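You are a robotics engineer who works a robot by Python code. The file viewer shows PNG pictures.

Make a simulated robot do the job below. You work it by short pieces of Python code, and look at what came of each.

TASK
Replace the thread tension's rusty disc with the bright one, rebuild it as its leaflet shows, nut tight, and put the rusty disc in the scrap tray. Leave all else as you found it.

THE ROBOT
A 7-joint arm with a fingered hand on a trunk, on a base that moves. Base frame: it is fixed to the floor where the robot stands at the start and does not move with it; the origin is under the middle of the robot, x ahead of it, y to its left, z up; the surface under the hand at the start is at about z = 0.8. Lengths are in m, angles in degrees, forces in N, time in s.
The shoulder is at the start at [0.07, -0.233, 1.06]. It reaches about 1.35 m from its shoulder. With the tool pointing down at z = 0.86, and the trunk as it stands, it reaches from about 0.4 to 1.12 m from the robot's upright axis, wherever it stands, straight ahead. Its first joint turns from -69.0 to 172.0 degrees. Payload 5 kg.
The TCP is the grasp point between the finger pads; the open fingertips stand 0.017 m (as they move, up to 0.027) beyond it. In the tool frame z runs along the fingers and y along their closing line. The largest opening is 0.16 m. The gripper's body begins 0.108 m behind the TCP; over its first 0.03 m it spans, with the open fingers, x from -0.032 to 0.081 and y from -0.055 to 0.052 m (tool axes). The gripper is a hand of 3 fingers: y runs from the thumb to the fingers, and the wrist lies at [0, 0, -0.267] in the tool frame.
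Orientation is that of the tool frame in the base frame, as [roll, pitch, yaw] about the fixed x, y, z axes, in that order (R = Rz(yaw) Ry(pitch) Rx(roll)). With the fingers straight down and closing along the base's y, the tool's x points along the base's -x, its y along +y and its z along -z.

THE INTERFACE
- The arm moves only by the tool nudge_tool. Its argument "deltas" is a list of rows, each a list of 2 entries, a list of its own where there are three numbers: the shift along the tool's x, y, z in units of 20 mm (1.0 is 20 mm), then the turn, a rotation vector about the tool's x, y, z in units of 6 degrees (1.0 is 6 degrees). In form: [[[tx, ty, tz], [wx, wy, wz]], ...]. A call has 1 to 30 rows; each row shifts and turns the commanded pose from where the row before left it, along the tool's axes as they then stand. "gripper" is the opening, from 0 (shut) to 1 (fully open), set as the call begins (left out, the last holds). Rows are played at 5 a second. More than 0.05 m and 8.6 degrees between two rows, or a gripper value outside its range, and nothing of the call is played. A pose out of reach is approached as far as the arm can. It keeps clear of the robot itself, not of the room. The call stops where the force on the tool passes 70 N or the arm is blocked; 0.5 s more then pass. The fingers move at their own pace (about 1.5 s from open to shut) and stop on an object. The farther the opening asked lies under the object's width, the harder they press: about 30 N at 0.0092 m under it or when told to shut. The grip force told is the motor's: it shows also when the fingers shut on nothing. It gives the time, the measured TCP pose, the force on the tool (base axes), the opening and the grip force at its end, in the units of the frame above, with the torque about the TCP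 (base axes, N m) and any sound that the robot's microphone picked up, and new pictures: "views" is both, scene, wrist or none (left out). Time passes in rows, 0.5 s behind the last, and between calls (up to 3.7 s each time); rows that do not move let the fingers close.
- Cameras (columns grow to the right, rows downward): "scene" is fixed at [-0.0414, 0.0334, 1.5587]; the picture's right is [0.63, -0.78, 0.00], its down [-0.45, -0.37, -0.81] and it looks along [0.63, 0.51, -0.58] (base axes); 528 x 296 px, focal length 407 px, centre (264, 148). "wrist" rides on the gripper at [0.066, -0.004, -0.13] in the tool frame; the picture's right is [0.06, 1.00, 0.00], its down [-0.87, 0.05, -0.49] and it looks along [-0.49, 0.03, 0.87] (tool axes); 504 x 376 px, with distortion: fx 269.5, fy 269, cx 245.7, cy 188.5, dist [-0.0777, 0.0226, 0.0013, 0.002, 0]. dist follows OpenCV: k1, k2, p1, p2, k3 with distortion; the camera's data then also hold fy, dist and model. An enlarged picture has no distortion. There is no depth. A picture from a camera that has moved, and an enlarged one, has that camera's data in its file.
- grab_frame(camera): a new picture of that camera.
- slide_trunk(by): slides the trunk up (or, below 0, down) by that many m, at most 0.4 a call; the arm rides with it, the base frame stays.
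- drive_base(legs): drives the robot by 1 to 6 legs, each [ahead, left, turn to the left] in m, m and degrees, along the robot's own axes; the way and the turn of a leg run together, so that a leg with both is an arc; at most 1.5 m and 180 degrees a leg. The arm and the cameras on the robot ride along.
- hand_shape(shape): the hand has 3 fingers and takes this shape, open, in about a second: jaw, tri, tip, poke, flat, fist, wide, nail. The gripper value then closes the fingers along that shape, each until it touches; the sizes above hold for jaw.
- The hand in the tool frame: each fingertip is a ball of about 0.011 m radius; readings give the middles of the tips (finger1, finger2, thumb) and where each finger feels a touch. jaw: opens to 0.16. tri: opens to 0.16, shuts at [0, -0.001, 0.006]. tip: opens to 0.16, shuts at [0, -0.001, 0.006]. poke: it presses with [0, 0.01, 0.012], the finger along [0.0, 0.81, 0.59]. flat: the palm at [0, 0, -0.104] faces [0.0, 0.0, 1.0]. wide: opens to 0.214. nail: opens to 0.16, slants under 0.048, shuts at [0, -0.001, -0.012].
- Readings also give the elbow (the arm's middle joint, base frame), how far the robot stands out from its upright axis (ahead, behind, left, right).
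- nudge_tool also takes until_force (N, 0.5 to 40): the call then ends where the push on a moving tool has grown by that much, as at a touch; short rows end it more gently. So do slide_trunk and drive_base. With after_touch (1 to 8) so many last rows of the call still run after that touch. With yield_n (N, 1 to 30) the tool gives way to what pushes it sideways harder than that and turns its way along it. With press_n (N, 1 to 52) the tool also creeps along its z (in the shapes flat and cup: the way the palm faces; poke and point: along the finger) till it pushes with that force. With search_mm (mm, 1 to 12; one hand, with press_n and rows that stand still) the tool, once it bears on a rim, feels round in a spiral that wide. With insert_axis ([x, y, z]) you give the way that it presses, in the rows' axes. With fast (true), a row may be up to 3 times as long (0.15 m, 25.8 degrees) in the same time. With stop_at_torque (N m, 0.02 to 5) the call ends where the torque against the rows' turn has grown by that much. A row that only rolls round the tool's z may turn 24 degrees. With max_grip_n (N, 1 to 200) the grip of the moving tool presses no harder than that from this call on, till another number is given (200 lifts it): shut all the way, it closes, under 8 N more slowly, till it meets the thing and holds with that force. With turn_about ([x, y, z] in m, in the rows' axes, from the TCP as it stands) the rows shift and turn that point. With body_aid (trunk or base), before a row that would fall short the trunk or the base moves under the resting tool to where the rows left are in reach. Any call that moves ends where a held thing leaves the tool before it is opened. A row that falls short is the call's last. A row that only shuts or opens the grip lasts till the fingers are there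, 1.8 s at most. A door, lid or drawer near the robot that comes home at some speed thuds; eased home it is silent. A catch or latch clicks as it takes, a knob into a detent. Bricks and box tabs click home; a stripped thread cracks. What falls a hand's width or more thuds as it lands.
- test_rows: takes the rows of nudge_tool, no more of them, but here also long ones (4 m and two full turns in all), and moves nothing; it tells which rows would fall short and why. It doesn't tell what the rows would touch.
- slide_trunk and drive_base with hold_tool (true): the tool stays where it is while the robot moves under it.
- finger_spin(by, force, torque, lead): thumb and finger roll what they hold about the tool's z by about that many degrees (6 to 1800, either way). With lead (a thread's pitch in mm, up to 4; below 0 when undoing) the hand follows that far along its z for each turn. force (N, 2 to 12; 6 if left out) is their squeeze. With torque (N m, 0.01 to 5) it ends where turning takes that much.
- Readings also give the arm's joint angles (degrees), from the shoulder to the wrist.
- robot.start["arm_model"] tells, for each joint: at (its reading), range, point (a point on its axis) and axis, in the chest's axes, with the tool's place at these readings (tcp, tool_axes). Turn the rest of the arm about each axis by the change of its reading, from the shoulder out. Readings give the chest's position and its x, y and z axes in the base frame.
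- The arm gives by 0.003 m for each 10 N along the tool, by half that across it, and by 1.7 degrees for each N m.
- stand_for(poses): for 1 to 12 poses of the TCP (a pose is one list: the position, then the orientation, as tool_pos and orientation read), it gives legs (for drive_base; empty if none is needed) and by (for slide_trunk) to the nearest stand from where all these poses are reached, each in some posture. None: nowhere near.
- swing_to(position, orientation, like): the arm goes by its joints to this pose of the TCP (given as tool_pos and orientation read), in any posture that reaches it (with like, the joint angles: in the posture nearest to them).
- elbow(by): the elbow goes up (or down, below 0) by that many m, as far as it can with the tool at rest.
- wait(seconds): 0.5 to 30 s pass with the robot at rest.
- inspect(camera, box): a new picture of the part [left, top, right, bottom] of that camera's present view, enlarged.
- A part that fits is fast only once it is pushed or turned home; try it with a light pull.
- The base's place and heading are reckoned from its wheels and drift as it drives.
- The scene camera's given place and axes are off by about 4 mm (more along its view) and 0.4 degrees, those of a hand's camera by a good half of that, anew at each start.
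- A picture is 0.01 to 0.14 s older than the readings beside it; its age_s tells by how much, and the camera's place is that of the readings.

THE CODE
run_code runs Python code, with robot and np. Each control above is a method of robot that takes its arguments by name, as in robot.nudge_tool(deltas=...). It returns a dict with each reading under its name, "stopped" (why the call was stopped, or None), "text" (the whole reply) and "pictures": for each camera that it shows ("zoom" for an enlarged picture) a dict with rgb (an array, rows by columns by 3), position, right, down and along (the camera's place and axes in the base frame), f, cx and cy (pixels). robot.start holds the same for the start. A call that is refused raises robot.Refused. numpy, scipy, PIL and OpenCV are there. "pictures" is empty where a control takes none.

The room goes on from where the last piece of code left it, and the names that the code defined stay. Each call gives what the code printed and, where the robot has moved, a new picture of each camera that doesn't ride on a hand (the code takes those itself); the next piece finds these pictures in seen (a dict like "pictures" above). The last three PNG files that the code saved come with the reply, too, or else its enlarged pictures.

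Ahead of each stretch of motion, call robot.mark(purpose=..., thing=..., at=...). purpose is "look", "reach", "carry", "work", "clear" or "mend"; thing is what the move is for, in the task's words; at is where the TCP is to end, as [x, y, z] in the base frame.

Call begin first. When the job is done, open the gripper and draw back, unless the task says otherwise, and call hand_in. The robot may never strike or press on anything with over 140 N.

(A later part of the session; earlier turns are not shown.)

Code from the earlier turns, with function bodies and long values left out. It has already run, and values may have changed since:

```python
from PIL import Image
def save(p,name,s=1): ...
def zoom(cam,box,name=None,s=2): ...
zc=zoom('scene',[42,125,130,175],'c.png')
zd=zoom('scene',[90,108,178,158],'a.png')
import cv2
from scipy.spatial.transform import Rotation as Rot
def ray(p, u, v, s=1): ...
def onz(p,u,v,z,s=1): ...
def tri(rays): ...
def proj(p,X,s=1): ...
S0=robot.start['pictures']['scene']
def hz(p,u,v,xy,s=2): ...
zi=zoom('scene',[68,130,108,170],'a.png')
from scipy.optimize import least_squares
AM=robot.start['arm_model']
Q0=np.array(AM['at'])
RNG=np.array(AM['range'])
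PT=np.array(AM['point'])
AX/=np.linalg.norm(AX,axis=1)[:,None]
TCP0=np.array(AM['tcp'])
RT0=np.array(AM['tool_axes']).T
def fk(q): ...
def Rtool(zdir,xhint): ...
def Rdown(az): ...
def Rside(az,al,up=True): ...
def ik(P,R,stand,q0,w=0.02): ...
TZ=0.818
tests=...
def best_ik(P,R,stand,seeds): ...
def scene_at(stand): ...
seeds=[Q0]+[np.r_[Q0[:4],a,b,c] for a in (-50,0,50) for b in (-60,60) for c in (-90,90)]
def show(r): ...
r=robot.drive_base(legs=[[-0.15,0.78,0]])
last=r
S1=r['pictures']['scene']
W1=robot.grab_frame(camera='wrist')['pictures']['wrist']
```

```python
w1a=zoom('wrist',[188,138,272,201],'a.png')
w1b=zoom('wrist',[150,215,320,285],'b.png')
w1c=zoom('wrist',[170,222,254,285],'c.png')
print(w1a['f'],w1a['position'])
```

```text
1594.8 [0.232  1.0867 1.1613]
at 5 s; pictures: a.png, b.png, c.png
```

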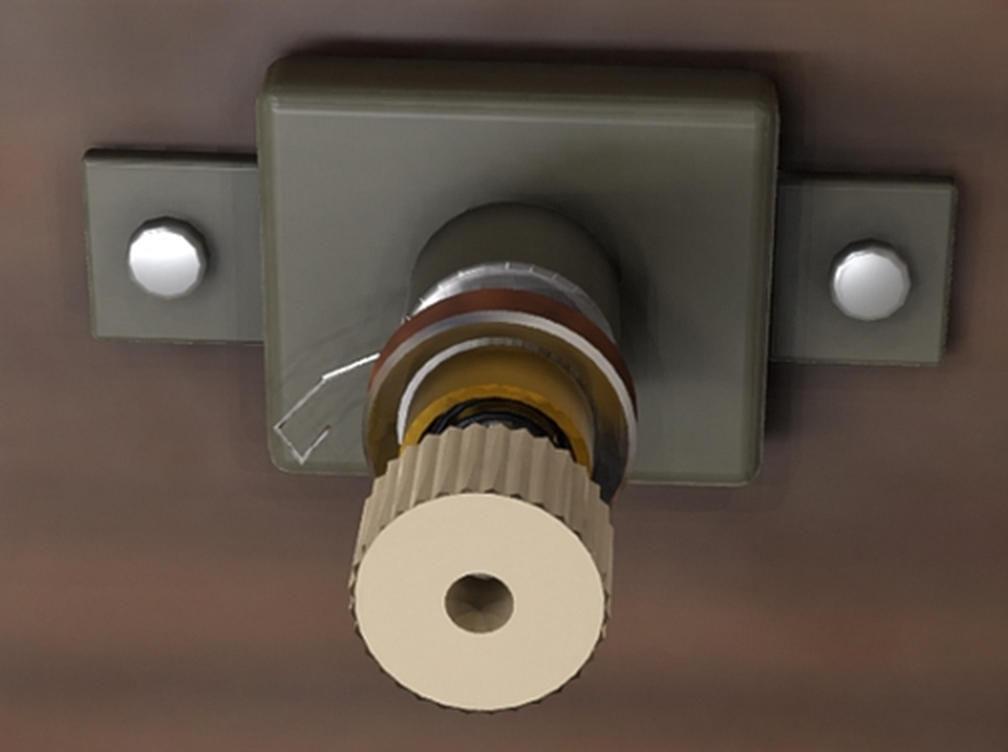

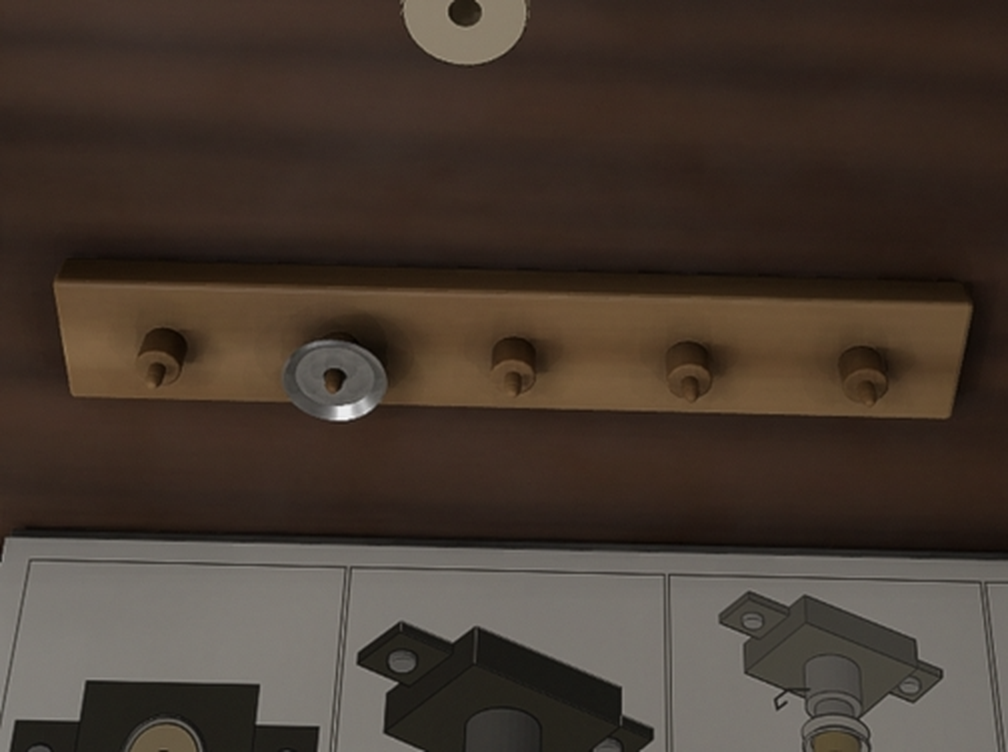

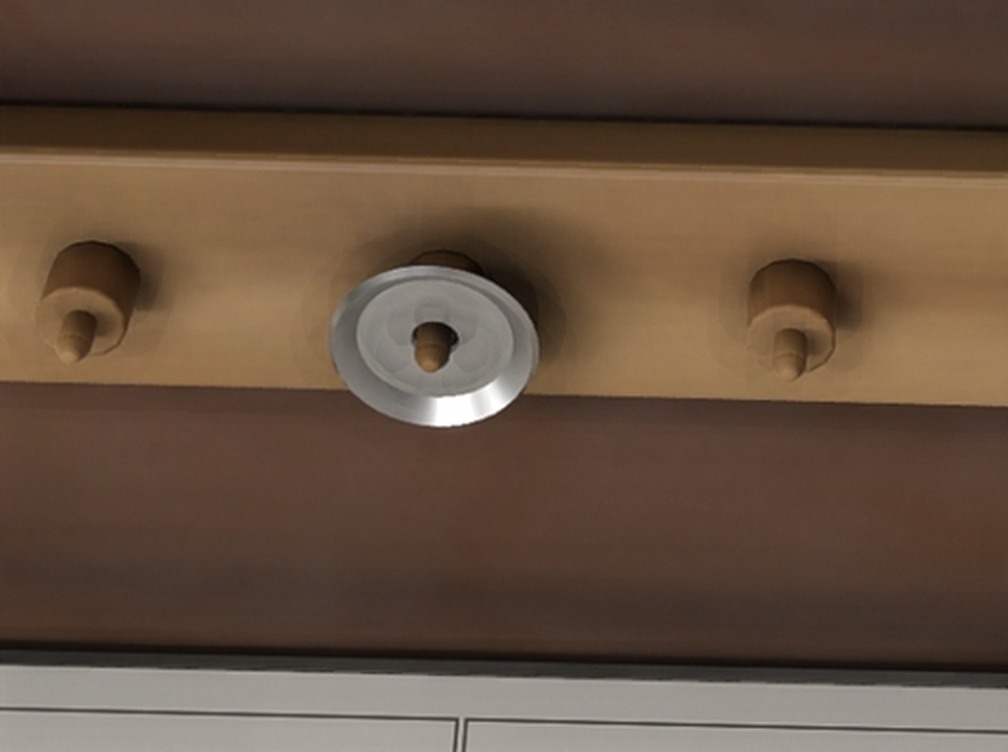

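```python
print('nut top',tri([ray(zi,393,93,2),ray(w1a,479,603,2)]))
print('screw R',tri([ray(zi,619,487,2),ray(w1a,165,261,2)]))
print('screw L',tri([ray(zi,383,341,2),ray(w1a,870,284,2)]))
for n,a,b in [('p1',(190,134),(869,401)),('p2',(296,188),(690,399)),('p3',(408,245),(514,393)),('p4',(524,305),(334,390)),('p5',(643,367),(153,386))]:
    print(n,tri([ray(zd,*a,2),ray(w1b,*b,2)]))
print('table corner',tri([ray(S0,3,372,2.5),ray(W1,896,148,2)]))
print('rack corner',tri([ray(zd,88,209,2),ray(w1b,968,283,2)]))
print('tab corner',tri([ray(zi,605,550,2),ray(w1a,88,149,2)]))
zt=zoom('scene',[393,200,481,250],'a.png')
zl=zoom('wrist',[140,275,380,376],'b.png')
```

```text
nut top (array([0.3849, 1.0749, 0.8938]), [0.0017752529228530253, 0.0017752529228529984])
screw R (array([0.3863, 1.033 , 0.8146]), [0.002354056298491784, 0.00235405629849184])
screw L (array([0.3839, 1.1163, 0.8145]), [0.0020470531481811102, 0.002047053148181268])
p1 (array([0.5337, 1.1873, 0.837 ]), [0.002029038511149755, 0.0020290385111496495])
p2 (array([0.5351, 1.1378, 0.8378]), [0.0019446347369537985, 0.0019446347369539508])
p3 (array([0.5373, 1.0893, 0.8369]), [0.002373779204493687, 0.002373779204493751])
p4 (array([0.5392, 1.0398, 0.8368]), [0.0022938760049385928, 0.0022938760049384574])
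p5 (array([0.5405, 0.9903, 0.8371]), [0.0023038025610028477, 0.0023038025610029127])
table corner (array([0.2492, 1.3423, 0.8065]), [0.0007821546011300821, 0.0007821546011300786])
rack corner (array([0.5123, 1.2167, 0.8104]), [0.0022033297447515182, 0.0022033297447513526])
tab corner (array([0.3753, 1.0234, 0.8096]), [0.0028119179944836024, 0.0028119179944836046])
at 5 s; pictures: a.png, b.png
```

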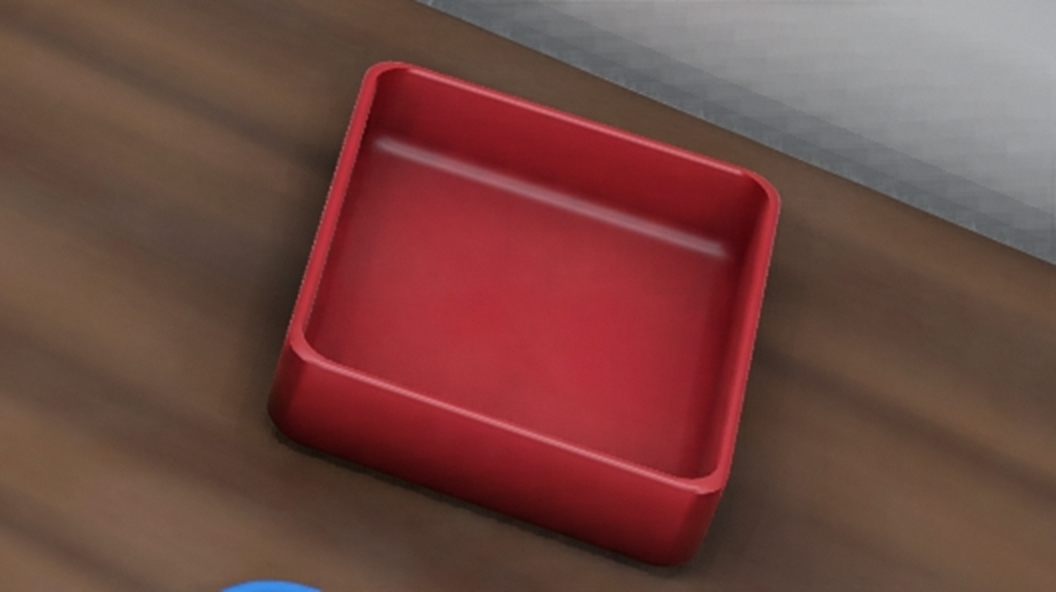

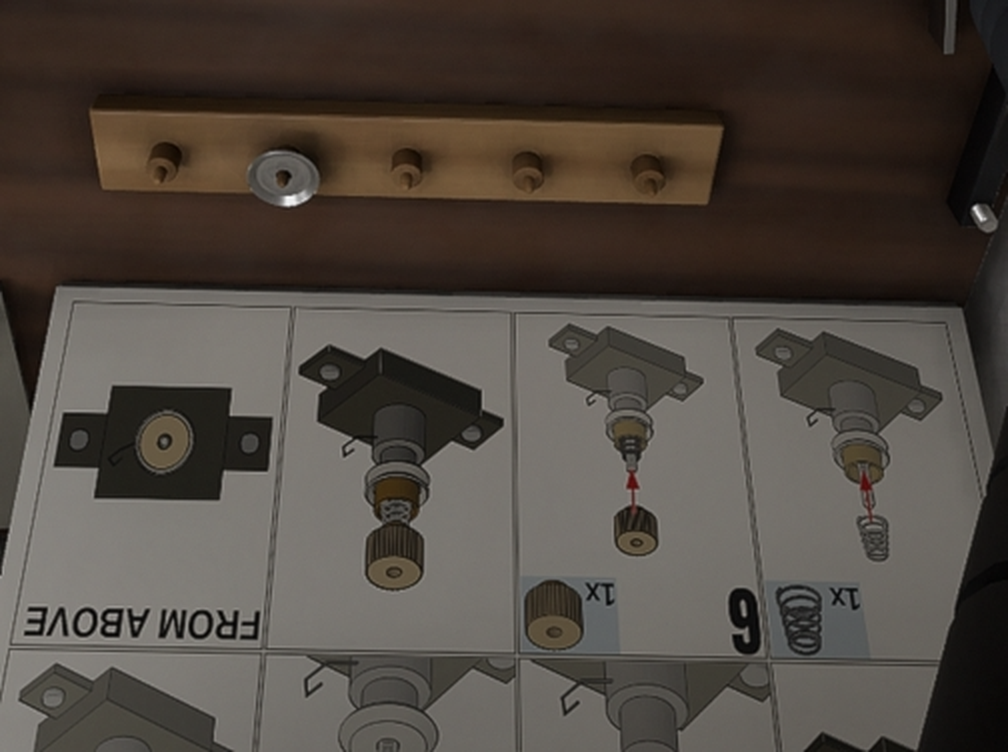

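```python
from scipy.spatial.transform import Slerp
def pose(r=None):
    r=r or last
    return np.array(r['tool_pos']),Rot.from_euler('xyz',r['orientation'],degrees=True).as_matrix()
def rows_from(poses,P0=None,R0=None):
    if P0 is None: P0,R0=pose()
    rows=[]
    for P,R in poses:
        t=R0.T@(np.array(P)-P0)/0.02; wv=np.degrees(Rot.from_matrix(R0.T@R).as_rotvec())/6
        rows.append([[float(x) for x in t],[float(x) for x in wv]]); P0,R0=np.array(P),R
    return rows
def ease(n):
    s=np.arange(1,n+1)/n; return 0.5*s+0.5*(0.5-0.5*np.cos(np.pi*s))
def curve(ctrl,R1=None,step=0.03,astep=6.5,P0=None,R0=None,rspan=(0,1),n=None):
    if P0 is None: P0,R0=pose()
    if R1 is None: R1=R0
    C=np.array([P0]+[np.array(c,float) for c in ctrl]); from math import comb
    k=len(C)-1; u=np.linspace(0,1,400); Bz=sum(comb(k,i)*(u**i*(1-u)**(k-i))[:,None]*C[i] for i in range(k+1))
    L=np.r_[0,np.cumsum(np.linalg.norm(np.diff(Bz,axis=0),axis=1))]
    ang=np.degrees(Rot.from_matrix(R0.T@R1).magnitude())
    if n is None: n=int(max(1,np.ceil(L[-1]/step),np.ceil(ang/astep/(rspan[1]-rspan[0]))))
    sl=Slerp([0,1],Rot.from_matrix([R0,R1])); out=[]
    for s in ease(n):
        P=np.array([np.interp(s*L[-1],L,Bz[:,j]) for j in range(3)]) if L[-1]>1e-9 else C[-1]
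        out.append((P,sl(float(np.clip((s-rspan[0])/(rspan[1]-rspan[0]),0,1))).as_matrix()))
    return out
def run(poses,quiet=False,**kw):
    global last
    r=robot.nudge_tool(deltas=rows_from(poses),**kw); last=r
    if not quiet: brief(r)
    return r
def brief(r):
    print('stop:',r['stopped'],'| t',r['clock'],'pos',r['tool_pos'],'ori',r['orientation'],'F',r['ft_force'],'T',r['wrist_torque'],'gap',r['finger_gap'],'gf',r['gripper_force'],'\n  tips',r['fingertips'],'q',r['joint angles'],'elb',r['elbow'])
    ex=[l for l in r['text'].split('\n') if l.split(':')[0] not in ('clock','tool_pos','orientation','ft_force','wrist_torque','finger_gap','gripper_force','shape','fingertips','joint angles','elbow','trunk travel left (down, up)','robot x, y, heading','stands out','chest position','chest axes')]
    if ex: print('  ',ex)
def segd(a,b,c,d):
    u=np.linspace(0,1,60)[:,None]; A=a+(b-a)*u; v=np.linspace(0,1,200)[:,None]; Bq=c+(d-c)*v
    return np.min(np.linalg.norm(A[:,None]-Bq[None],axis=2))
POST=np.array([.385,1.075])
for dz in (0,.1,.2,-.1):
    st=(-.1475,.7731,0,dz); print('dz',dz)
    for n,P,R,sd in [('post',[.385,1.075,.89],Rdown(240),Q0),('peg2',[.535,1.138,.84],Rdown(240),Q0),('peg4',[.539,1.04,.84],Rdown(50),np.r_[Q0[:6],-120]),('tray',[.765,.137,.86],Rtool([.3,-.3,-1],[-1,-.3,0]),Q0),('side',[.385,1.075,.857],Rside(55,5),np.array([118,0,-109,129,-65,-64,-83.])),('sideD',[.385,1.075,.895],Rside(55,7,False),np.array([118,0,-109,129,-65,-64,97.]))]:
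        q,e,m,el=ik(P,R,st,sd); pts=[p+[st[0],st[1],1.0586+dz] for p in fk(q)[2]]
        print('  ',n,round(e,2),round(m),q.round(),el,'sight',round(segd(pts[1],pts[3],S0['position'],np.array(P)),3),round(segd(pts[3],pts[4],S0['position'],np.array(P)),3))
```

```text
dz 0
   post 0.0 14 [ 129.   -9. -106.  102.  -59.   33.   54.] [0.3525 0.66   1.3974] sight 0.051 0.259
   peg2 0.0 6 [ 121.  -17. -114.   77.  -63.   36.   36.] [0.3783 0.7402 1.3154] sight 0.084 0.204
   peg4 0.0 15 [ 123.   -8. -116.   89.  -59.   33. -132.] [0.3897 0.6509 1.3468] sight 0.089 0.224
   tray 0.0 9 [ 119.   51. -125.   78.  -75.   -1.    5.] [0.2567 0.1228 1.2275] sight 0.072 0.061
   side 0.0 0 [ 122.  -23. -131.  134.  -81.  -96.  -40.] [0.3609 0.7859 1.3059] sight 0.072 0.07
   sideD 0.94 0 [ 127.  -23. -128.  137.  -84.  -91.  145.] [0.335  0.7872 1.3465] sight 0.082 0.086
dz 0.1
   post 0.0 13 [ 120.  -10. -108.  103.  -60.   23.   55.] [0.3978 0.6755 1.4219] sight 0.08 0.286
   peg2 0.0 6 [ 111.  -17. -114.   76.  -64.   27.   35.] [0.4133 0.7418 1.3368] sight 0.103 0.239
   peg4 0.0 15 [ 114.   -8. -117.   89.  -60.   25. -132.] [0.4281 0.6544 1.3697] sight 0.112 0.263
   tray 0.0 12 [ 109.   54. -118.   78.  -72.   -8.    5.] [0.2655 0.1084 1.2594] sight 0.042 0.04
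   side 0.0 0 [ 108.  -23. -137.  128.  -79. -103.  -48.] [0.4087 0.7832 1.2918] sight 0.081 0.057
   sideD 0.07 0 [ 113.  -23. -134.  131.  -84.  -98.  138.] [0.3939 0.7847 1.3359] sight 0.086 0.071
dz 0.2
   post 0.0 11 [ 110.  -12. -111.  102.  -62.   14.   53.] [0.4334 0.6882 1.4324] sight 0.118 0.299
   peg2 0.0 5 [ 101.  -18. -114.   73.  -66.   18.   33.] [0.4354 0.7448 1.3479] sight 0.133 0.26
   peg4 0.0 14 [ 105.   -9. -118.   86.  -61.   17. -134.] [0.4547 0.6589 1.3833] sight 0.144 0.285
   tray 0.0 16 [  96.   55. -110.   77.  -68.  -14.    3.] [0.2726 0.1035 1.2878] sight 0.03 0.03
   side 0.0 0 [  95.  -23. -144.  119.  -84. -110.  -46.] [0.4275 0.7803 1.2743] sight 0.108 0.05
   sideD 0.21 0 [ 100.  -23. -140.  124.  -84. -106.  134.] [0.4232 0.7818 1.3215] sight 0.11 0.062
dz -0.1
   post 0.0 16 [ 137.   -7. -105.   99.  -59.   43.   52.] [0.3004 0.6473 1.3589] sight 0.033 0.203
   peg2 0.0 5 [ 129.  -18. -115.   74.  -62.   46.   35.] [0.3327 0.7431 1.2821] sight 0.079 0.161
   peg4 0.0 15 [ 131.   -8. -117.   87.  -58.   43. -133.] [0.342  0.6518 1.3131] sight 0.078 0.175
   tray 0.0 7 [ 129.   47. -131.   75.  -77.    6.    3.] [0.2478 0.1475 1.1922] sight 0.112 0.088
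   side 0.89 0 [ 134.  -12. -147.  138.   65.  -67. -172.] [0.3321 0.6776 1.3157] sight 0.027 0.049
   sideD 0.0 5 [ 70.  16. -72. 139. -31. -65.   7.] [0.4396 0.4151 0.787 ] sight 0.325 0.119
at 5 s; pictures: none, as the robot has not moved
```

```python
def ik_el(P,R,stand,q0,ez):
    bx,by,h,dz=stand; Rb=Rot.from_euler('z',h,degrees=True).as_matrix()
    p=Rb.T@(np.array(P)-[bx,by,1.0586+dz]); Rr=Rb.T@R
    def f(q):
        a,b,pts=fk(q); return np.r_[(a-p)*100,Rot.from_matrix(b.T@Rr).as_rotvec()*30,(pts[3][2]+1.0586+dz-ez)*3]
    s=least_squares(f,q0); q=s.x.copy(); q[6]=(q[6]+180)%360-180
    pts=[Rb@x+[bx,by,1.0586+dz] for x in fk(q)[2]]
    return q,np.linalg.norm(s.fun[:6]),np.min(np.minimum(q-RNG[:,0],RNG[:,1]-q)),pts
st=(-.1475,.7731,0,0)
for az in (45,60,75):
  for up,P,al in [(True,[.385,1.075,.857],6),(False,[.385,1.075,.895],7)]:
    print(az,up)
    q=np.array([118,0,-109,129,-65,-64,-83. if up else 97])
    for ez in (1.35,1.25,1.15,1.05):
        q,e,m,pts=ik_el(P,Rside(az,al,up),st,q,ez); print('   ',round(e,2),round(m),q.round(),pts[3],pts[4],pts[5])
```

```text
45 True
    0.0 6 [ 126.  -17. -133.  136.  -12.  -89. -107.] [0.3621 0.729  1.35  ] [0.2224 0.8742 0.9749] [0.1974 0.8875 0.885 ]
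    0.0 9 [ 112.   -8. -121.  135.  -45.  -90.  -96.] [0.4366 0.6504 1.25  ] [0.211  0.8882 0.9783] [0.1974 0.8875 0.885 ]
    0.0 9 [ 101.   -4. -111.  135.  -67.  -91.  -89.] [0.4697 0.6103 1.15  ] [0.2055 0.8968 0.9785] [0.1974 0.8875 0.885 ]
    0.0 -1 [  90.   -1. -103.  135.  -85.  -93.  -86.] [0.4795 0.5863 1.05  ] [0.2034 0.9024 0.9779] [0.1974 0.8875 0.885 ]
45 False
    0.0 7 [ 124.   -9. -128.  137.   -9.  -85.   61.] [0.3872 0.6534 1.35  ] [0.2309 0.8573 1.0104] [0.1979 0.8878 0.9275]
    0.0 7 [ 111.   -2. -115.  137.  -41.  -85.   74.] [0.4453 0.5961 1.25  ] [0.2186 0.8721 1.0182] [0.1979 0.8878 0.9275]
    0.0 7 [ 100.    0. -105.  137.  -64.  -86.   82.] [0.4732 0.5722 1.15  ] [0.2113 0.882  1.0207] [0.1978 0.8878 0.9275]
    0.0 1 [ 89.   1. -96. 136. -83. -88.  86.] [0.4809 0.5631 1.05  ] [0.2077 0.8884 1.0213] [0.1978 0.8878 0.9275]
60 True
    0.0 -18 [ 139.  -41. -142.  134.  -64.  -97.  -27.] [0.2076 0.926  1.35  ] [0.1882 0.9015 0.9254] [0.2523 0.8454 0.8849]
    0.0 -24 [ 114.  -19. -130.  133. -108. -103.  -23.] [0.405  0.7498 1.25  ] [0.1909 0.9089 0.9181] [0.2523 0.8454 0.8849]
    0.0 -41 [ 101.  -10. -121.  132. -125. -105.  -25.] [0.4589 0.6693 1.15  ] [0.1952 0.9118 0.9199] [0.2523 0.8454 0.8849]
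    0.0 -55 [  90.   -4. -111.  132. -139. -108.  -28.] [0.4763 0.6157 1.05  ] [0.1997 0.9136 0.9234] [0.2523 0.8454 0.8849]
60 False
    0.0 -15 [ 128.  -25. -162.  135.   96.  -61.  -11.] [0.3373 0.7891 1.3415] [0.2988 0.7639 0.9182] [0.2528 0.8457 0.9275]
    0.0 -53 [ 132.  -55. -183.  134.  137.  -65.  -15.] [0.1867 0.997  1.25  ] [0.3032 0.7678 0.9106] [0.2528 0.8457 0.9275]
    0.0 -78 [ 124.  -69. -200.  134.  162.  -67.  -23.] [0.1158 1.0596 1.15  ] [0.3011 0.77   0.8988] [0.2528 0.8457 0.9275]
    0.0 -101 [  94.  -79. -237.  134.  185.  -67.  -32.] [0.0578 1.0855 1.05  ] [0.2952 0.7722 0.8864] [0.2528 0.8457 0.9275]
75 True
    0.0 -16 [ 131.  -39. -152.  129.  -86. -118.   -7.] [0.2586 0.909  1.3148] [0.2485 0.8842 0.8899] [0.3162 0.8188 0.8849]
    0.0 -40 [ 150.  -63. -160.  131.  -46. -113.  -13.] [0.0707 1.0475 1.25  ] [0.2446 0.8783 0.9002] [0.3162 0.8188 0.8849]
    0.0 -55 [ 170.  -78. -156.  131.  -19. -111.  -19.] [-0.0307  1.0934  1.15  ] [0.2457 0.8764 0.9096] [0.3162 0.8188 0.8849]
    0.0 -93 [ 263.  -86.  -75.  131.    3. -111.  -24.] [-0.0863  1.103   1.05  ] [0.2485 0.876  0.9171] [0.3162 0.8188 0.8849]
75 False
    0.0 -14 [ 135.  -37. -150.  131.  -93. -118. -180.] [0.2492 0.8931 1.3475] [0.248  0.8839 0.9219] [0.3165 0.8193 0.9274]
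    0.0 -43 [ 160.  -66. -157.  132.  -45. -113.  174.] [0.0252 1.059  1.25  ] [0.2424 0.8775 0.9319] [0.3165 0.8193 0.9274]
    0.0 -56 [ 184.  -79. -147.  133.  -22. -111.  169.] [-0.056   1.0952  1.15  ] [0.2424 0.8764 0.9394] [0.3165 0.8193 0.9274]
    0.0 -97 [ 267.  -84.  -75.  133.   -2. -111.  165.] [-0.1016  1.1026  1.05  ] [0.2436 0.8762 0.9459] [0.3165 0.8193 0.9274]
at 5 s; pictures: none, as the robot has not moved
```

```python
RD=Rdown(240)
robot.mark(purpose='reach',thing='thread tension nut',at=[0.385,1.075,0.892])
r=run(curve([[.385,1.075,1.02],[.385,1.075,.935]],RD),gripper=0.28,views='wrist')
W2=r['pictures']['wrist']; save(W2,'a.png',2); p2=pose()
u=proj(W2,[.385,1.075,.875]); print(u)
w2a=zoom('wrist',[u[0]-56,u[1]-42,u[0]+56,u[1]+42],'b.png')
```

```text
stop: None | t 8.1 pos [0.3842, 1.0749, 0.9376] ori [179.8, 0.1, -119.7] F [0.2, -0.5, -0.5] T [-0.01, -0.01, 0.02] gap 0.0454 gf 0.1 
  tips [[0.0154, 0.033, 0.0065], [-0.0153, 0.0332, 0.0057], [-0.0003, -0.0339, 0.0047]] q [131.8, -7.8, -103.5, 100.8, -61.4, 36.7, 52.8] elb [0.3365, 0.6505, 1.4208]
   ["joints allow a turn about the tool's z of: [120.0, -140.0]"]
[244.8813 139.3077]
at 8 s; pictures: scene, a.png, b.png
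```

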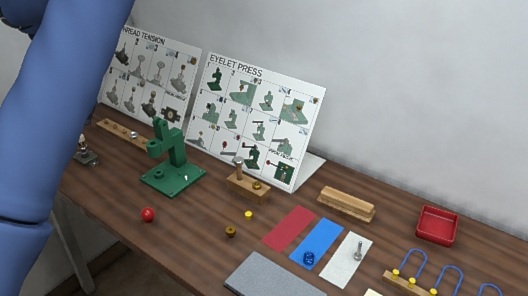

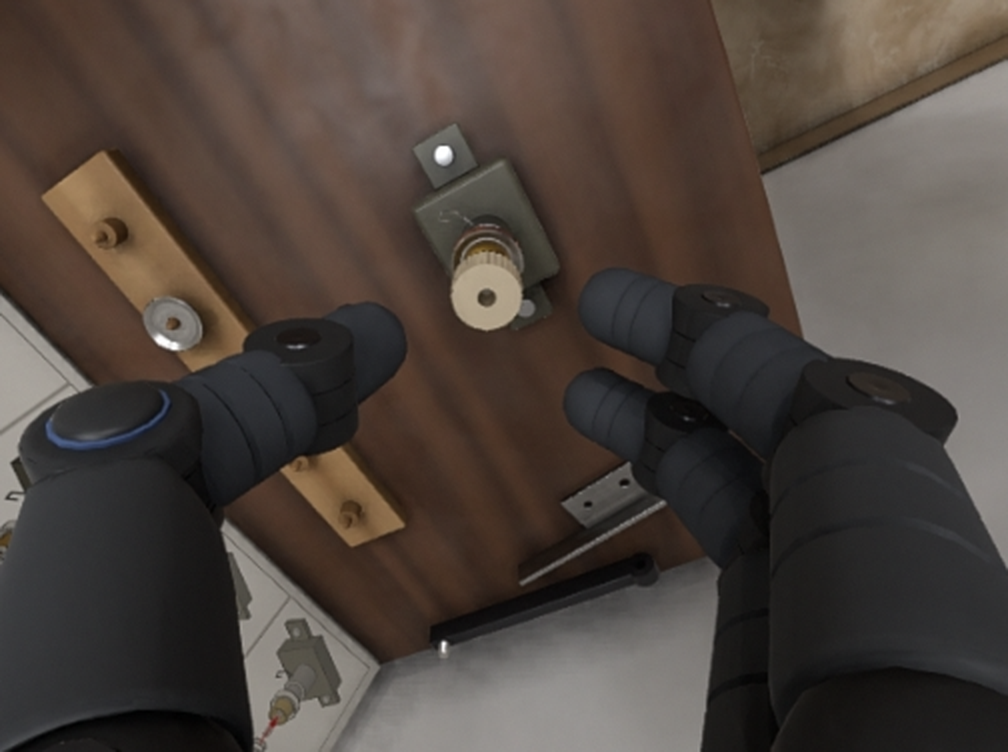

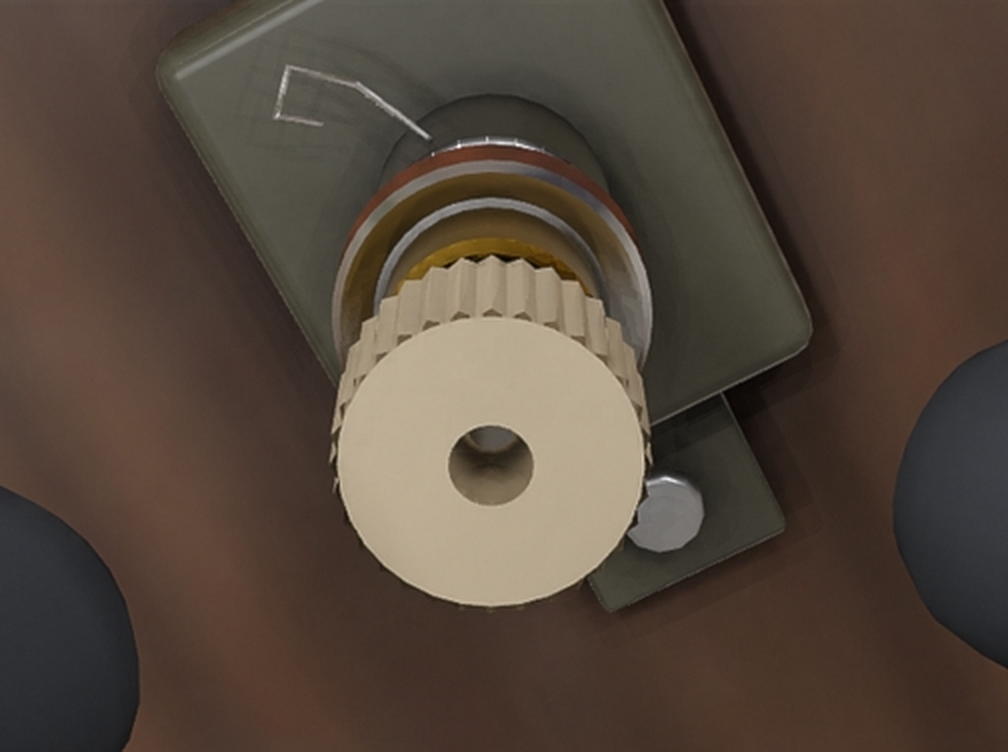

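```python
N,e=tri([ray(w1a,479,603,2),ray(w2a,491,465,2)]); print('nut top',N,e)
print('screw L',tri([ray(w1a,870,284,2),ray(w2a,665,514,2)]))
print('screw R',tri([ray(w1a,165,261,2),ray(W2,444,155,2)]))
print('nut dia',308/2/w2a['f']*np.linalg.norm(N-w2a['position']),'hole',85/2/w2a['f']*np.linalg.norm(N-w2a['position']))
w2b=zoom('wrist',[20,85,130,190],'a.png')
def tips_world(r=None):
    r=r or last; P,R=pose(r); return [P+R@np.array(t) for t in r['fingertips']]
def overlay_tips(p,name,s=2,extra=()):
    im=cv2.resize(p['rgb'].astype('uint8'),None,fx=s,fy=s,interpolation=cv2.INTER_CUBIC).copy()
    for T in tips_world():
        d=T-p['position']; D=np.linalg.norm(d); d/=D; a=np.cross(d,[1,0,0]);a/=np.linalg.norm(a);b=np.cross(d,a)
        rr=0.011*np.sqrt(1-(0.011/D)**2)
        for t in np.linspace(0,2*np.pi,40):
            u=proj(p,T-d*0.011**2/D+rr*(a*np.cos(t)+b*np.sin(t)),s); cv2.circle(im,(int(round(u[0])),int(round(u[1]))),1,(255,255,0),-1)
    for X in extra:
        u=proj(p,X,s); cv2.drawMarker(im,(int(round(u[0])),int(round(u[1]))),(255,0,0),cv2.MARKER_CROSS,9,1)
    Image.fromarray(im).save(name)
w2c=zoom('wrist',[150,110,350,260]); overlay_tips(w2c,'b.png')
s2=zoom('scene',[50,110,138,170],'c.png')
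```

```text
nut top [0.3861 1.0754 0.8896] [0.0009682627432675293, 0.0009682627432675733]
screw L (array([0.3848, 1.1175, 0.8091]), [0.0009533073586342324, 0.0009533073586340582])
screw R (array([0.3877, 1.0327, 0.8065]), [0.0006974281919266603, 0.000697428191926919])
nut dia 0.02479320979077279 hole 0.006842281922778206
at 8 s; pictures: a.png, b.png, c.png
```

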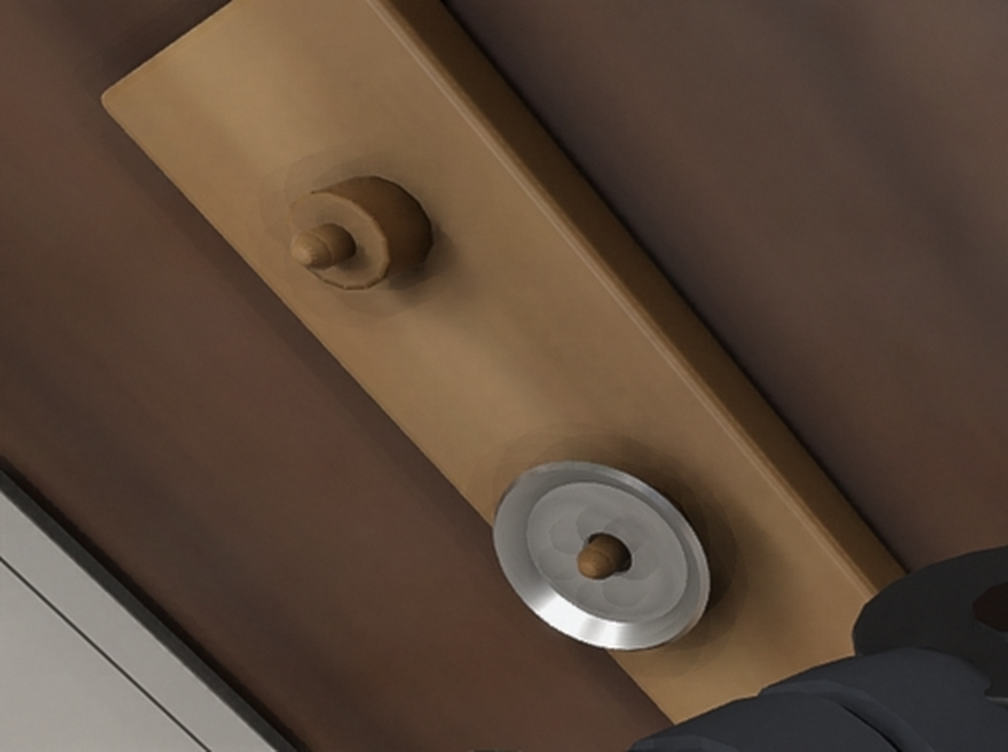

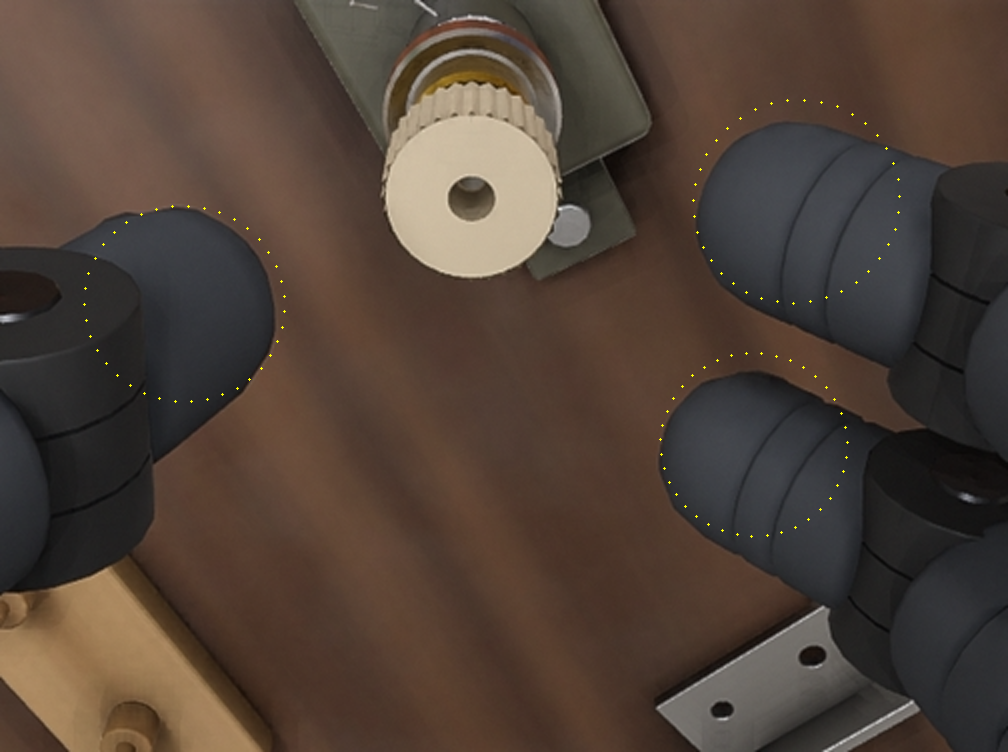

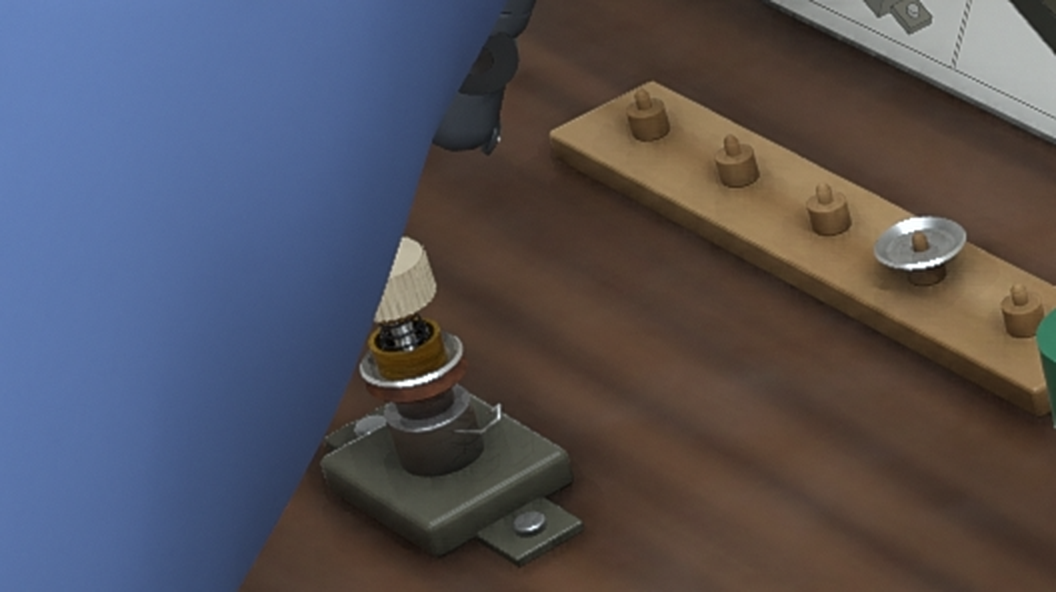

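```python
OBS=[]  # (view id, pic, name,u,v,s)
def ob(vid,p,s=2,**pts):
    for n,(u,v) in pts.items(): OBS.append((vid,p,n,u,v,s))
ob('S',zi,nut=(393,93),scrR=(619,487),scrL=(383,341),tabc=(605,550))
ob('S',zd,p1=(190,134),p2=(296,188),p3=(408,245),p4=(524,305),p5=(643,367),s1=(196,152),s2=(303,208),s3=(413,265),s5=(647,387),rim4=(525,315))
ob('W1',w1a,nut=(479,603),scrR=(165,261),scrL=(870,284),tabc=(88,149))
ob('W1',w1b,p1=(869,401),p2=(690,399),s1=(865,381),s2=(689,378))
ob('W1',w1c,p3=(791,375),p4=(430,367),p5=(69,358),s3=(791,337),s5=(81,321),rim4=(435,346))
ob('W2',w2a,nut=(491,465),scrL=(665,514))
ob('W2',W2,scrR=(444,155),tabc=(459,124),p1=(346,521))
ob('W2',w2b,p5=(300,252),s5=(338,240),p4=(589,564),rim4=(601,555))
KNOWN=[]  # (pic,u,v,s,world point)
tw=tips_world()
for T,(du,dv) in zip(tw,[(-2,14),(-3,12),(-4,6)]):
    u=proj(w2c,T,2); KNOWN.append((w2c,u[0]+du,u[1]+dv,2,T))
def corr(p,x):
    Rc=np.c_[p['right'],p['down'],p['along']]; q=dict(p)
    R2=Rc@Rot.from_rotvec(x[3:6]).as_matrix(); q['position']=p['position']+Rc@x[:3]
    q['right'],q['down'],q['along']=R2.T; return q
CAL=np.zeros(6); SCAL=np.zeros(6); PTS={}
VERT=[]  # pairs of names on one vertical
def BA(verbose=True):
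    global CAL,SCAL,PTS,VC
    vids=sorted({o[0] for o in OBS if o[0]!='S'}); names=sorted({o[2] for o in OBS})
    X0=[]
    for n in names:
        rr=[ray(o[1],*o[3:]) for o in OBS if o[2]==n]
        X0.append(PTS[n] if n in PTS else (tri(rr)[0] if len({o[0] for o in OBS if o[2]==n})>1 else rr[0][0]+rr[0][1]*0.18))
    x0=np.r_[CAL,SCAL,np.zeros(6*len(vids)),np.ravel(X0)]
    loc=[]
    for o in OBS:
        Rc=np.c_[o[1]['right'],o[1]['down'],o[1]['along']]; loc.append((o[1]['position'],Rc,np.linalg.solve(Rc,ray(o[1],*o[3:])[1])))
    def f(x):
        X=x[12+6*len(vids):].reshape(-1,3); res=[]
        C={'S':x[6:12]}; C.update({v:x[:6]+x[12+6*i:18+6*i] for i,v in enumerate(vids)})
        RR={k:Rot.from_rotvec(c[3:]).as_matrix() for k,c in C.items()}
        for o,(pp,Rc,dl) in zip(OBS,loc):
            oo=pp+Rc@C[o[0]][:3]; d=Rc@RR[o[0]]@dl; v=X[names.index(o[2])]-oo
            res+=list((v-d*(v@d))/(0.0005 if o[0]=='S' else 0.0003))
        for p,u,v,s,T in KNOWN:
            oo,d=ray(corr(p,x[:6]),u,v,s); vv=T-oo; res+=list((vv-d*(vv@d))/0.0008)
        for a,b in VERT+[('p1','s1'),('p2','s2'),('p3','s3'),('p5','s5')]:
            res+=list((X[names.index(a)]-X[names.index(b)])[:2]/0.0002)
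        res+=list(x[:3]/0.0018)+list(x[3:6]/np.radians(.2))+list(x[6:9]/0.008)+list(x[9:12]/np.radians(.4))
        res+=list((x[12:12+6*len(vids)].reshape(-1,6)/np.r_[[0.0005]*3,[np.radians(.1)]*3]).ravel())
        return np.array(res)
    s=least_squares(f,x0,loss='soft_l1',f_scale=2,x_scale=0.001); x=s.x
    CAL=x[:6];SCAL=x[6:12]; VC={v:x[:6]+x[12+6*i:18+6*i] for i,v in enumerate(vids)}; PTS=dict(zip(names,x[12+6*len(vids):].reshape(-1,3)))
    if verbose:
        print('cal',CAL[:3]*1000,np.degrees(CAL[3:]),'scene',SCAL[:3]*1000,np.degrees(SCAL[3:]),'cost',s.cost)
        for n in names: print('  ',n,PTS[n])
BA()
N=PTS['nut']; zic=corr(zi,SCAL)
for n,uv in dict(nutbot=(415,149),cuptop=(432,206),rimU=(442,241),rimR=(450,266),collar=(466,313),basetop=(487,378)).items(): print(n,hz(zic,*uv,N))
print('mm/px',np.linalg.norm(N-zi['position'])/zi['f']/2*1000)
```

```text
cal [ 0.6021 -1.9841  0.8472] [-0.3439  0.0556 -0.2447] scene [ -0.6302  -8.6015 -19.1816] [-0.6321  0.3421  0.0573] cost 28.76008495949107
   nut [0.3854 1.0759 0.89  ]
   p1 [0.5374 1.1902 0.8297]
   p2 [0.5387 1.1401 0.8316]
   p3 [0.5406 1.0906 0.8316]
   p4 [0.5424 1.0405 0.8317]
   p5 [0.5438 0.9905 0.8322]
   rim4 [0.5422 1.0406 0.8282]
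   s1 [0.5373 1.1903 0.8231]
   s2 [0.5387 1.1402 0.8238]
   s3 [0.5406 1.0906 0.8244]
   s5 [0.5438 0.9906 0.825 ]
   scrL [0.3845 1.1181 0.8093]
   scrR [0.3871 1.0337 0.8094]
   tabc [0.3755 1.0246 0.8045]
nutbot [0.386  1.0757 0.8763]
cuptop [0.3858 1.0758 0.8622]
rimU [0.3856 1.0759 0.8535]
rimR [0.3855 1.0759 0.8472]
collar [0.3857 1.0758 0.8352]
basetop [0.3857 1.0758 0.8183]
mm/px 0.21768780520351372
at 8 s; pictures: none, as the robot has not moved
```

```python
AXP=np.array([0.3854,1.0759])
def tcp_for(c,R,off): return np.array(c)-R@np.array(off)
Pn=tcp_for([*AXP,0.883],RD,[0,0.0015,0.006])
robot.mark(purpose='reach',thing='thread tension nut',at=list(map(float,Pn)))
r=run(curve([Pn],RD,step=0.012),gripper=0.21,views='wrist',until_force=6)
def wz(X,name,half=56,s=2,p=None):
    p=p or robot.grab_frame(camera='wrist')['pictures']['wrist']
    u=proj(corr(p,CAL),X); u=np.clip(u,[half,half*.75],[504-half,376-half*.75]); return zoom('wrist',[float(u[0]-half),float(u[1]-half*.75),float(u[0]+half),float(u[1]+half*.75)],name,s)
W3=r['pictures']['wrist']; save(W3,'a.png',2); w3a=wz([*AXP,.875],'b.png',75,p=W3); s3=zoom('scene',[50,110,138,170],'c.png')
```

```text
stop: None | t 10.5 pos [0.3884, 1.0745, 0.8888] ori [179.7, 0.2, -120.1] F [0.9, 0.3, -0.1] T [-0.06, 0.01, 0.03] gap 0.0329 gf 0.1 
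  tips [[0.015, 0.0286, 0.0067], [-0.0149, 0.0283, 0.0069], [0.0001, -0.0282, 0.0052]] q [128.7, -8.8, -105.6, 102.0, -59.6, 32.7, 54.6] elb [0.3537, 0.6571, 1.3963]
   ["joints allow a turn about the tool's z of: [120.0, -120.0]"]
at 11 s; pictures: scene, a.png, b.png, c.png
```

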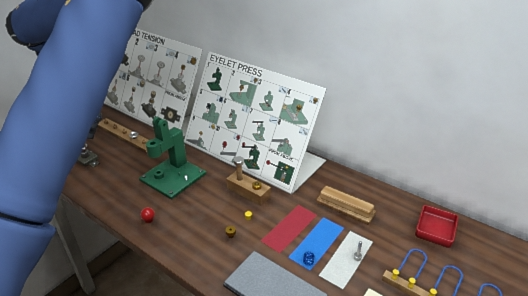

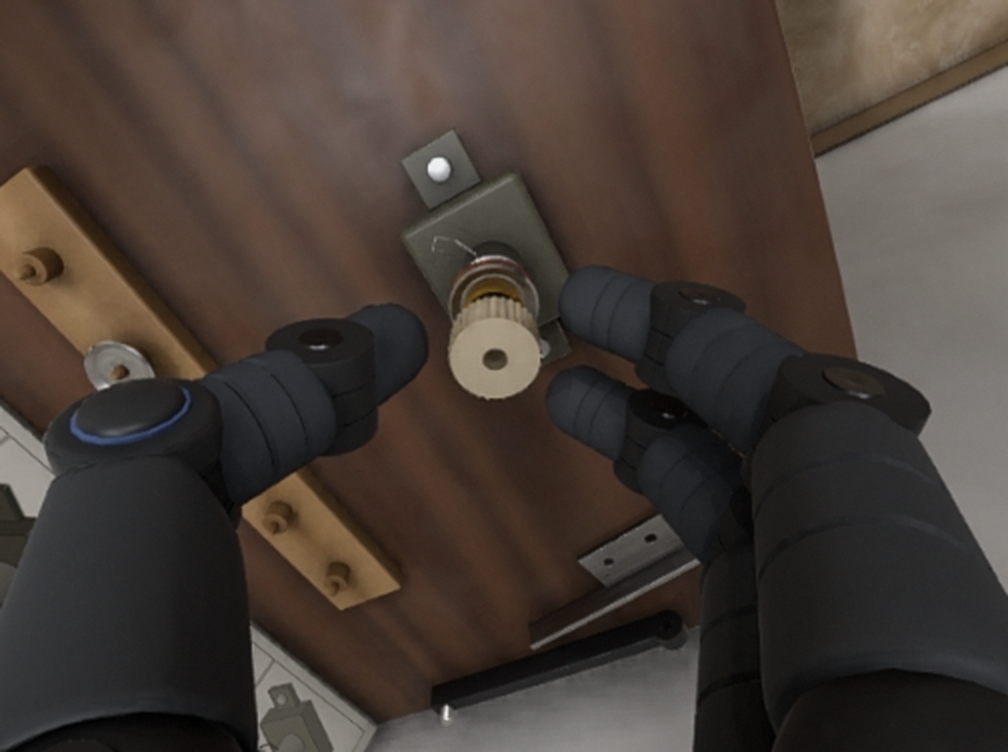

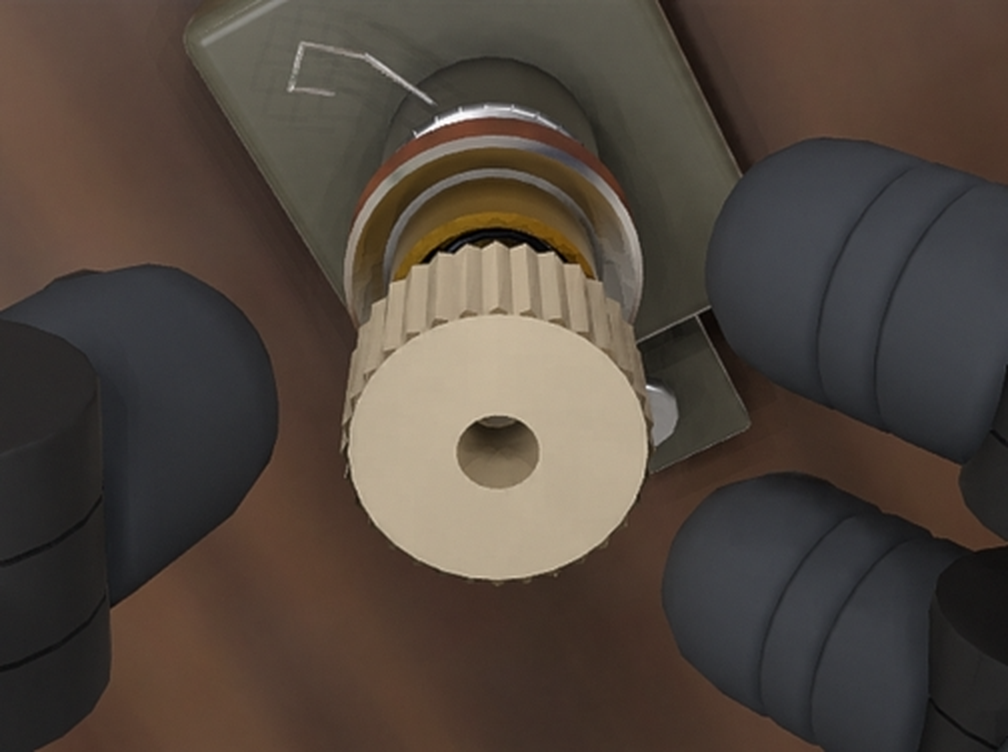

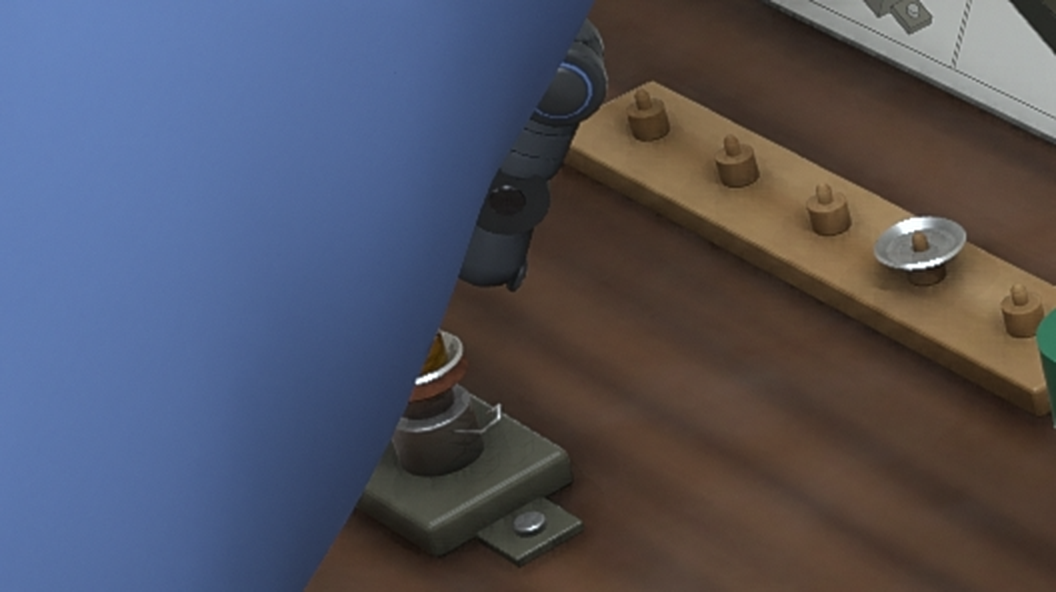

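```python
ob('W3',w3a,nut=(498,452),wire=(290,90))
ob('W2',w2a,wire=(275,118)); ob('W1',w1a,wire=(303,462))
ob('W3',W3,scrR=(438,169),tabc=(455,129),p5=(19,274),p1=(331,587),p2=(267,526),s2=(274,518),s1=(337,579))
BA()
P,R=pose(); print('nut top in tool',R.T@(PTS['nut']-P))
def intool(X,r=None):
    P,R=pose(r); return R.T@(np.array(X)-P)
o,d=ray(corr(w3a,CAL),498,452,2); 
print('dia',298/2/w3a['f']*np.linalg.norm(PTS['nut']-o))
overlay_tips(corr(w3a,CAL),'b.png')
```

```text
cal [ 0.7038 -1.8515  0.9126] [-0.2897  0.0204 -0.2613] scene [  2.5082 -11.1242 -29.4335] [-0.8377  0.4433  0.1373] cost 52.82904375716663
   nut [0.3859 1.0759 0.8887]
   p1 [0.5395 1.1908 0.8271]
   p2 [0.5414 1.1401 0.8282]
   p3 [0.5428 1.0905 0.8289]
   p4 [0.5445 1.04   0.829 ]
   p5 [0.546  0.9897 0.8293]
   rim4 [0.5443 1.0402 0.8255]
   s1 [0.5392 1.191  0.8207]
   s2 [0.5413 1.1403 0.8207]
   s3 [0.5428 1.0905 0.8215]
   s5 [0.5459 0.9898 0.8223]
   scrL [0.3851 1.1181 0.8071]
   scrR [0.3878 1.0333 0.8071]
   tabc [0.3762 1.0241 0.8022]
   wire [0.3981 1.0533 0.8374]
nut top in tool [0.0001 0.0028 0.0001]
dia 0.024386679470974098
at 11 s; pictures: b.png
```

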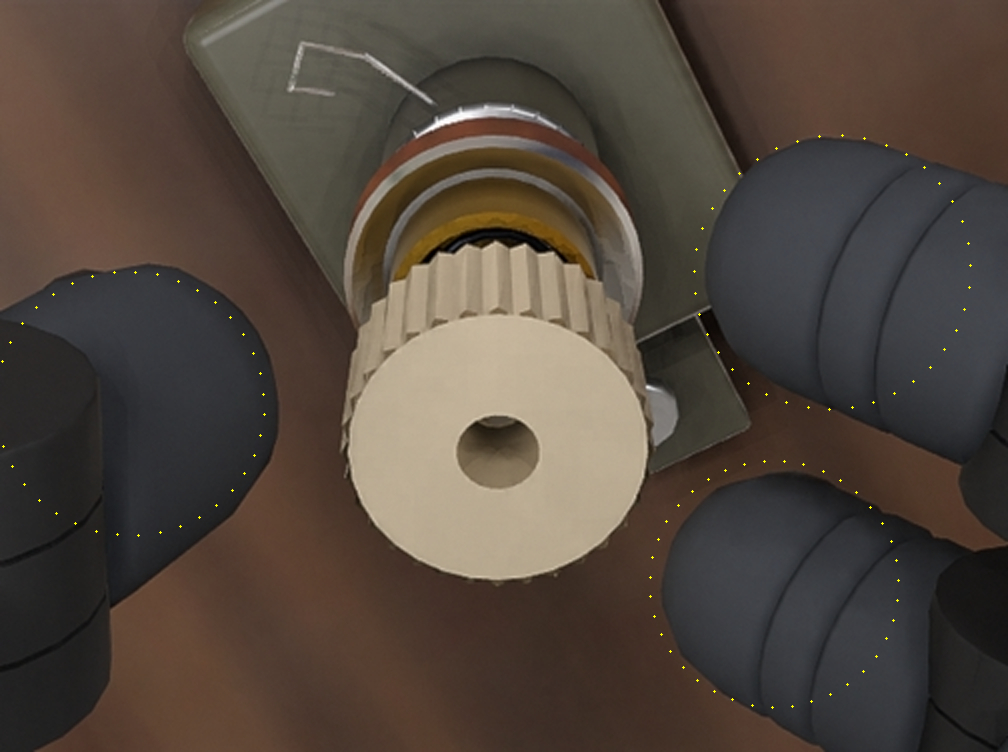

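```python
for n in (-6,-9,5):
    t=robot.test_rows(deltas=[[[0,0,0],[0,0,4*np.sign(n)]]]*abs(n)); print(n*24,t['text'])
```

```text
-144 every row is in reach
fingertips at the last pose, as now bent (base frame): [[0.412, 1.055, 0.881], [0.384, 1.043, 0.881], [0.375, 1.1, 0.883]]
-216 every row is in reach
fingertips at the last pose, as now bent (base frame): [[0.413, 1.093, 0.881], [0.416, 1.063, 0.881], [0.359, 1.072, 0.883]]
120 every row is in reach
fingertips at the last pose, as now bent (base frame): [[0.404, 1.102, 0.881], [0.418, 1.076, 0.881], [0.362, 1.061, 0.883]]
at 11 s; pictures: scene
```

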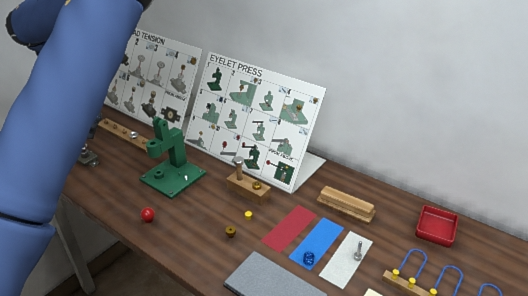

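```python
robot.mark(purpose='work',thing='thread tension nut',at=list(map(float,pose()[0])))
Z=[[0,0,0],[0,0,0]]
def still(n=1,**kw):
    global last
    r=robot.nudge_tool(deltas=[Z]*n,**kw); last=r; brief(r); return r
r=still(3,gripper=0.0,max_grip_n=20)
w4=wz([*AXP,.875],'b.png',75,p=W3)
```

```text
stop: None | t 12.3 pos [0.3888, 1.0743, 0.8885] ori [179.7, 0.2, -120.1] F [1.8, -0.7, 0.2] T [0.01, -0.01, 0.03] gap 0.0132 gf 20.4 
  tips [[0.0143, 0.0148, 0.0058], [-0.0149, 0.0162, 0.0057], [0.0002, -0.0191, 0.0051]] q [128.7, -8.8, -105.6, 102.0, -59.6, 32.7, 54.5] elb [0.3537, 0.6571, 1.3963]
   ['mean force: [0.31, -0.11, 0.18]', 'touch: [[0.0096, 0.0094, 0.0055], [-0.0113, 0.0105, 0.0061], [0.0002, -0.0093, 0.0054]]', "joints allow a turn about the tool's z of: [120.0, -120.0]"]
at 12 s; pictures: scene, b.png
```

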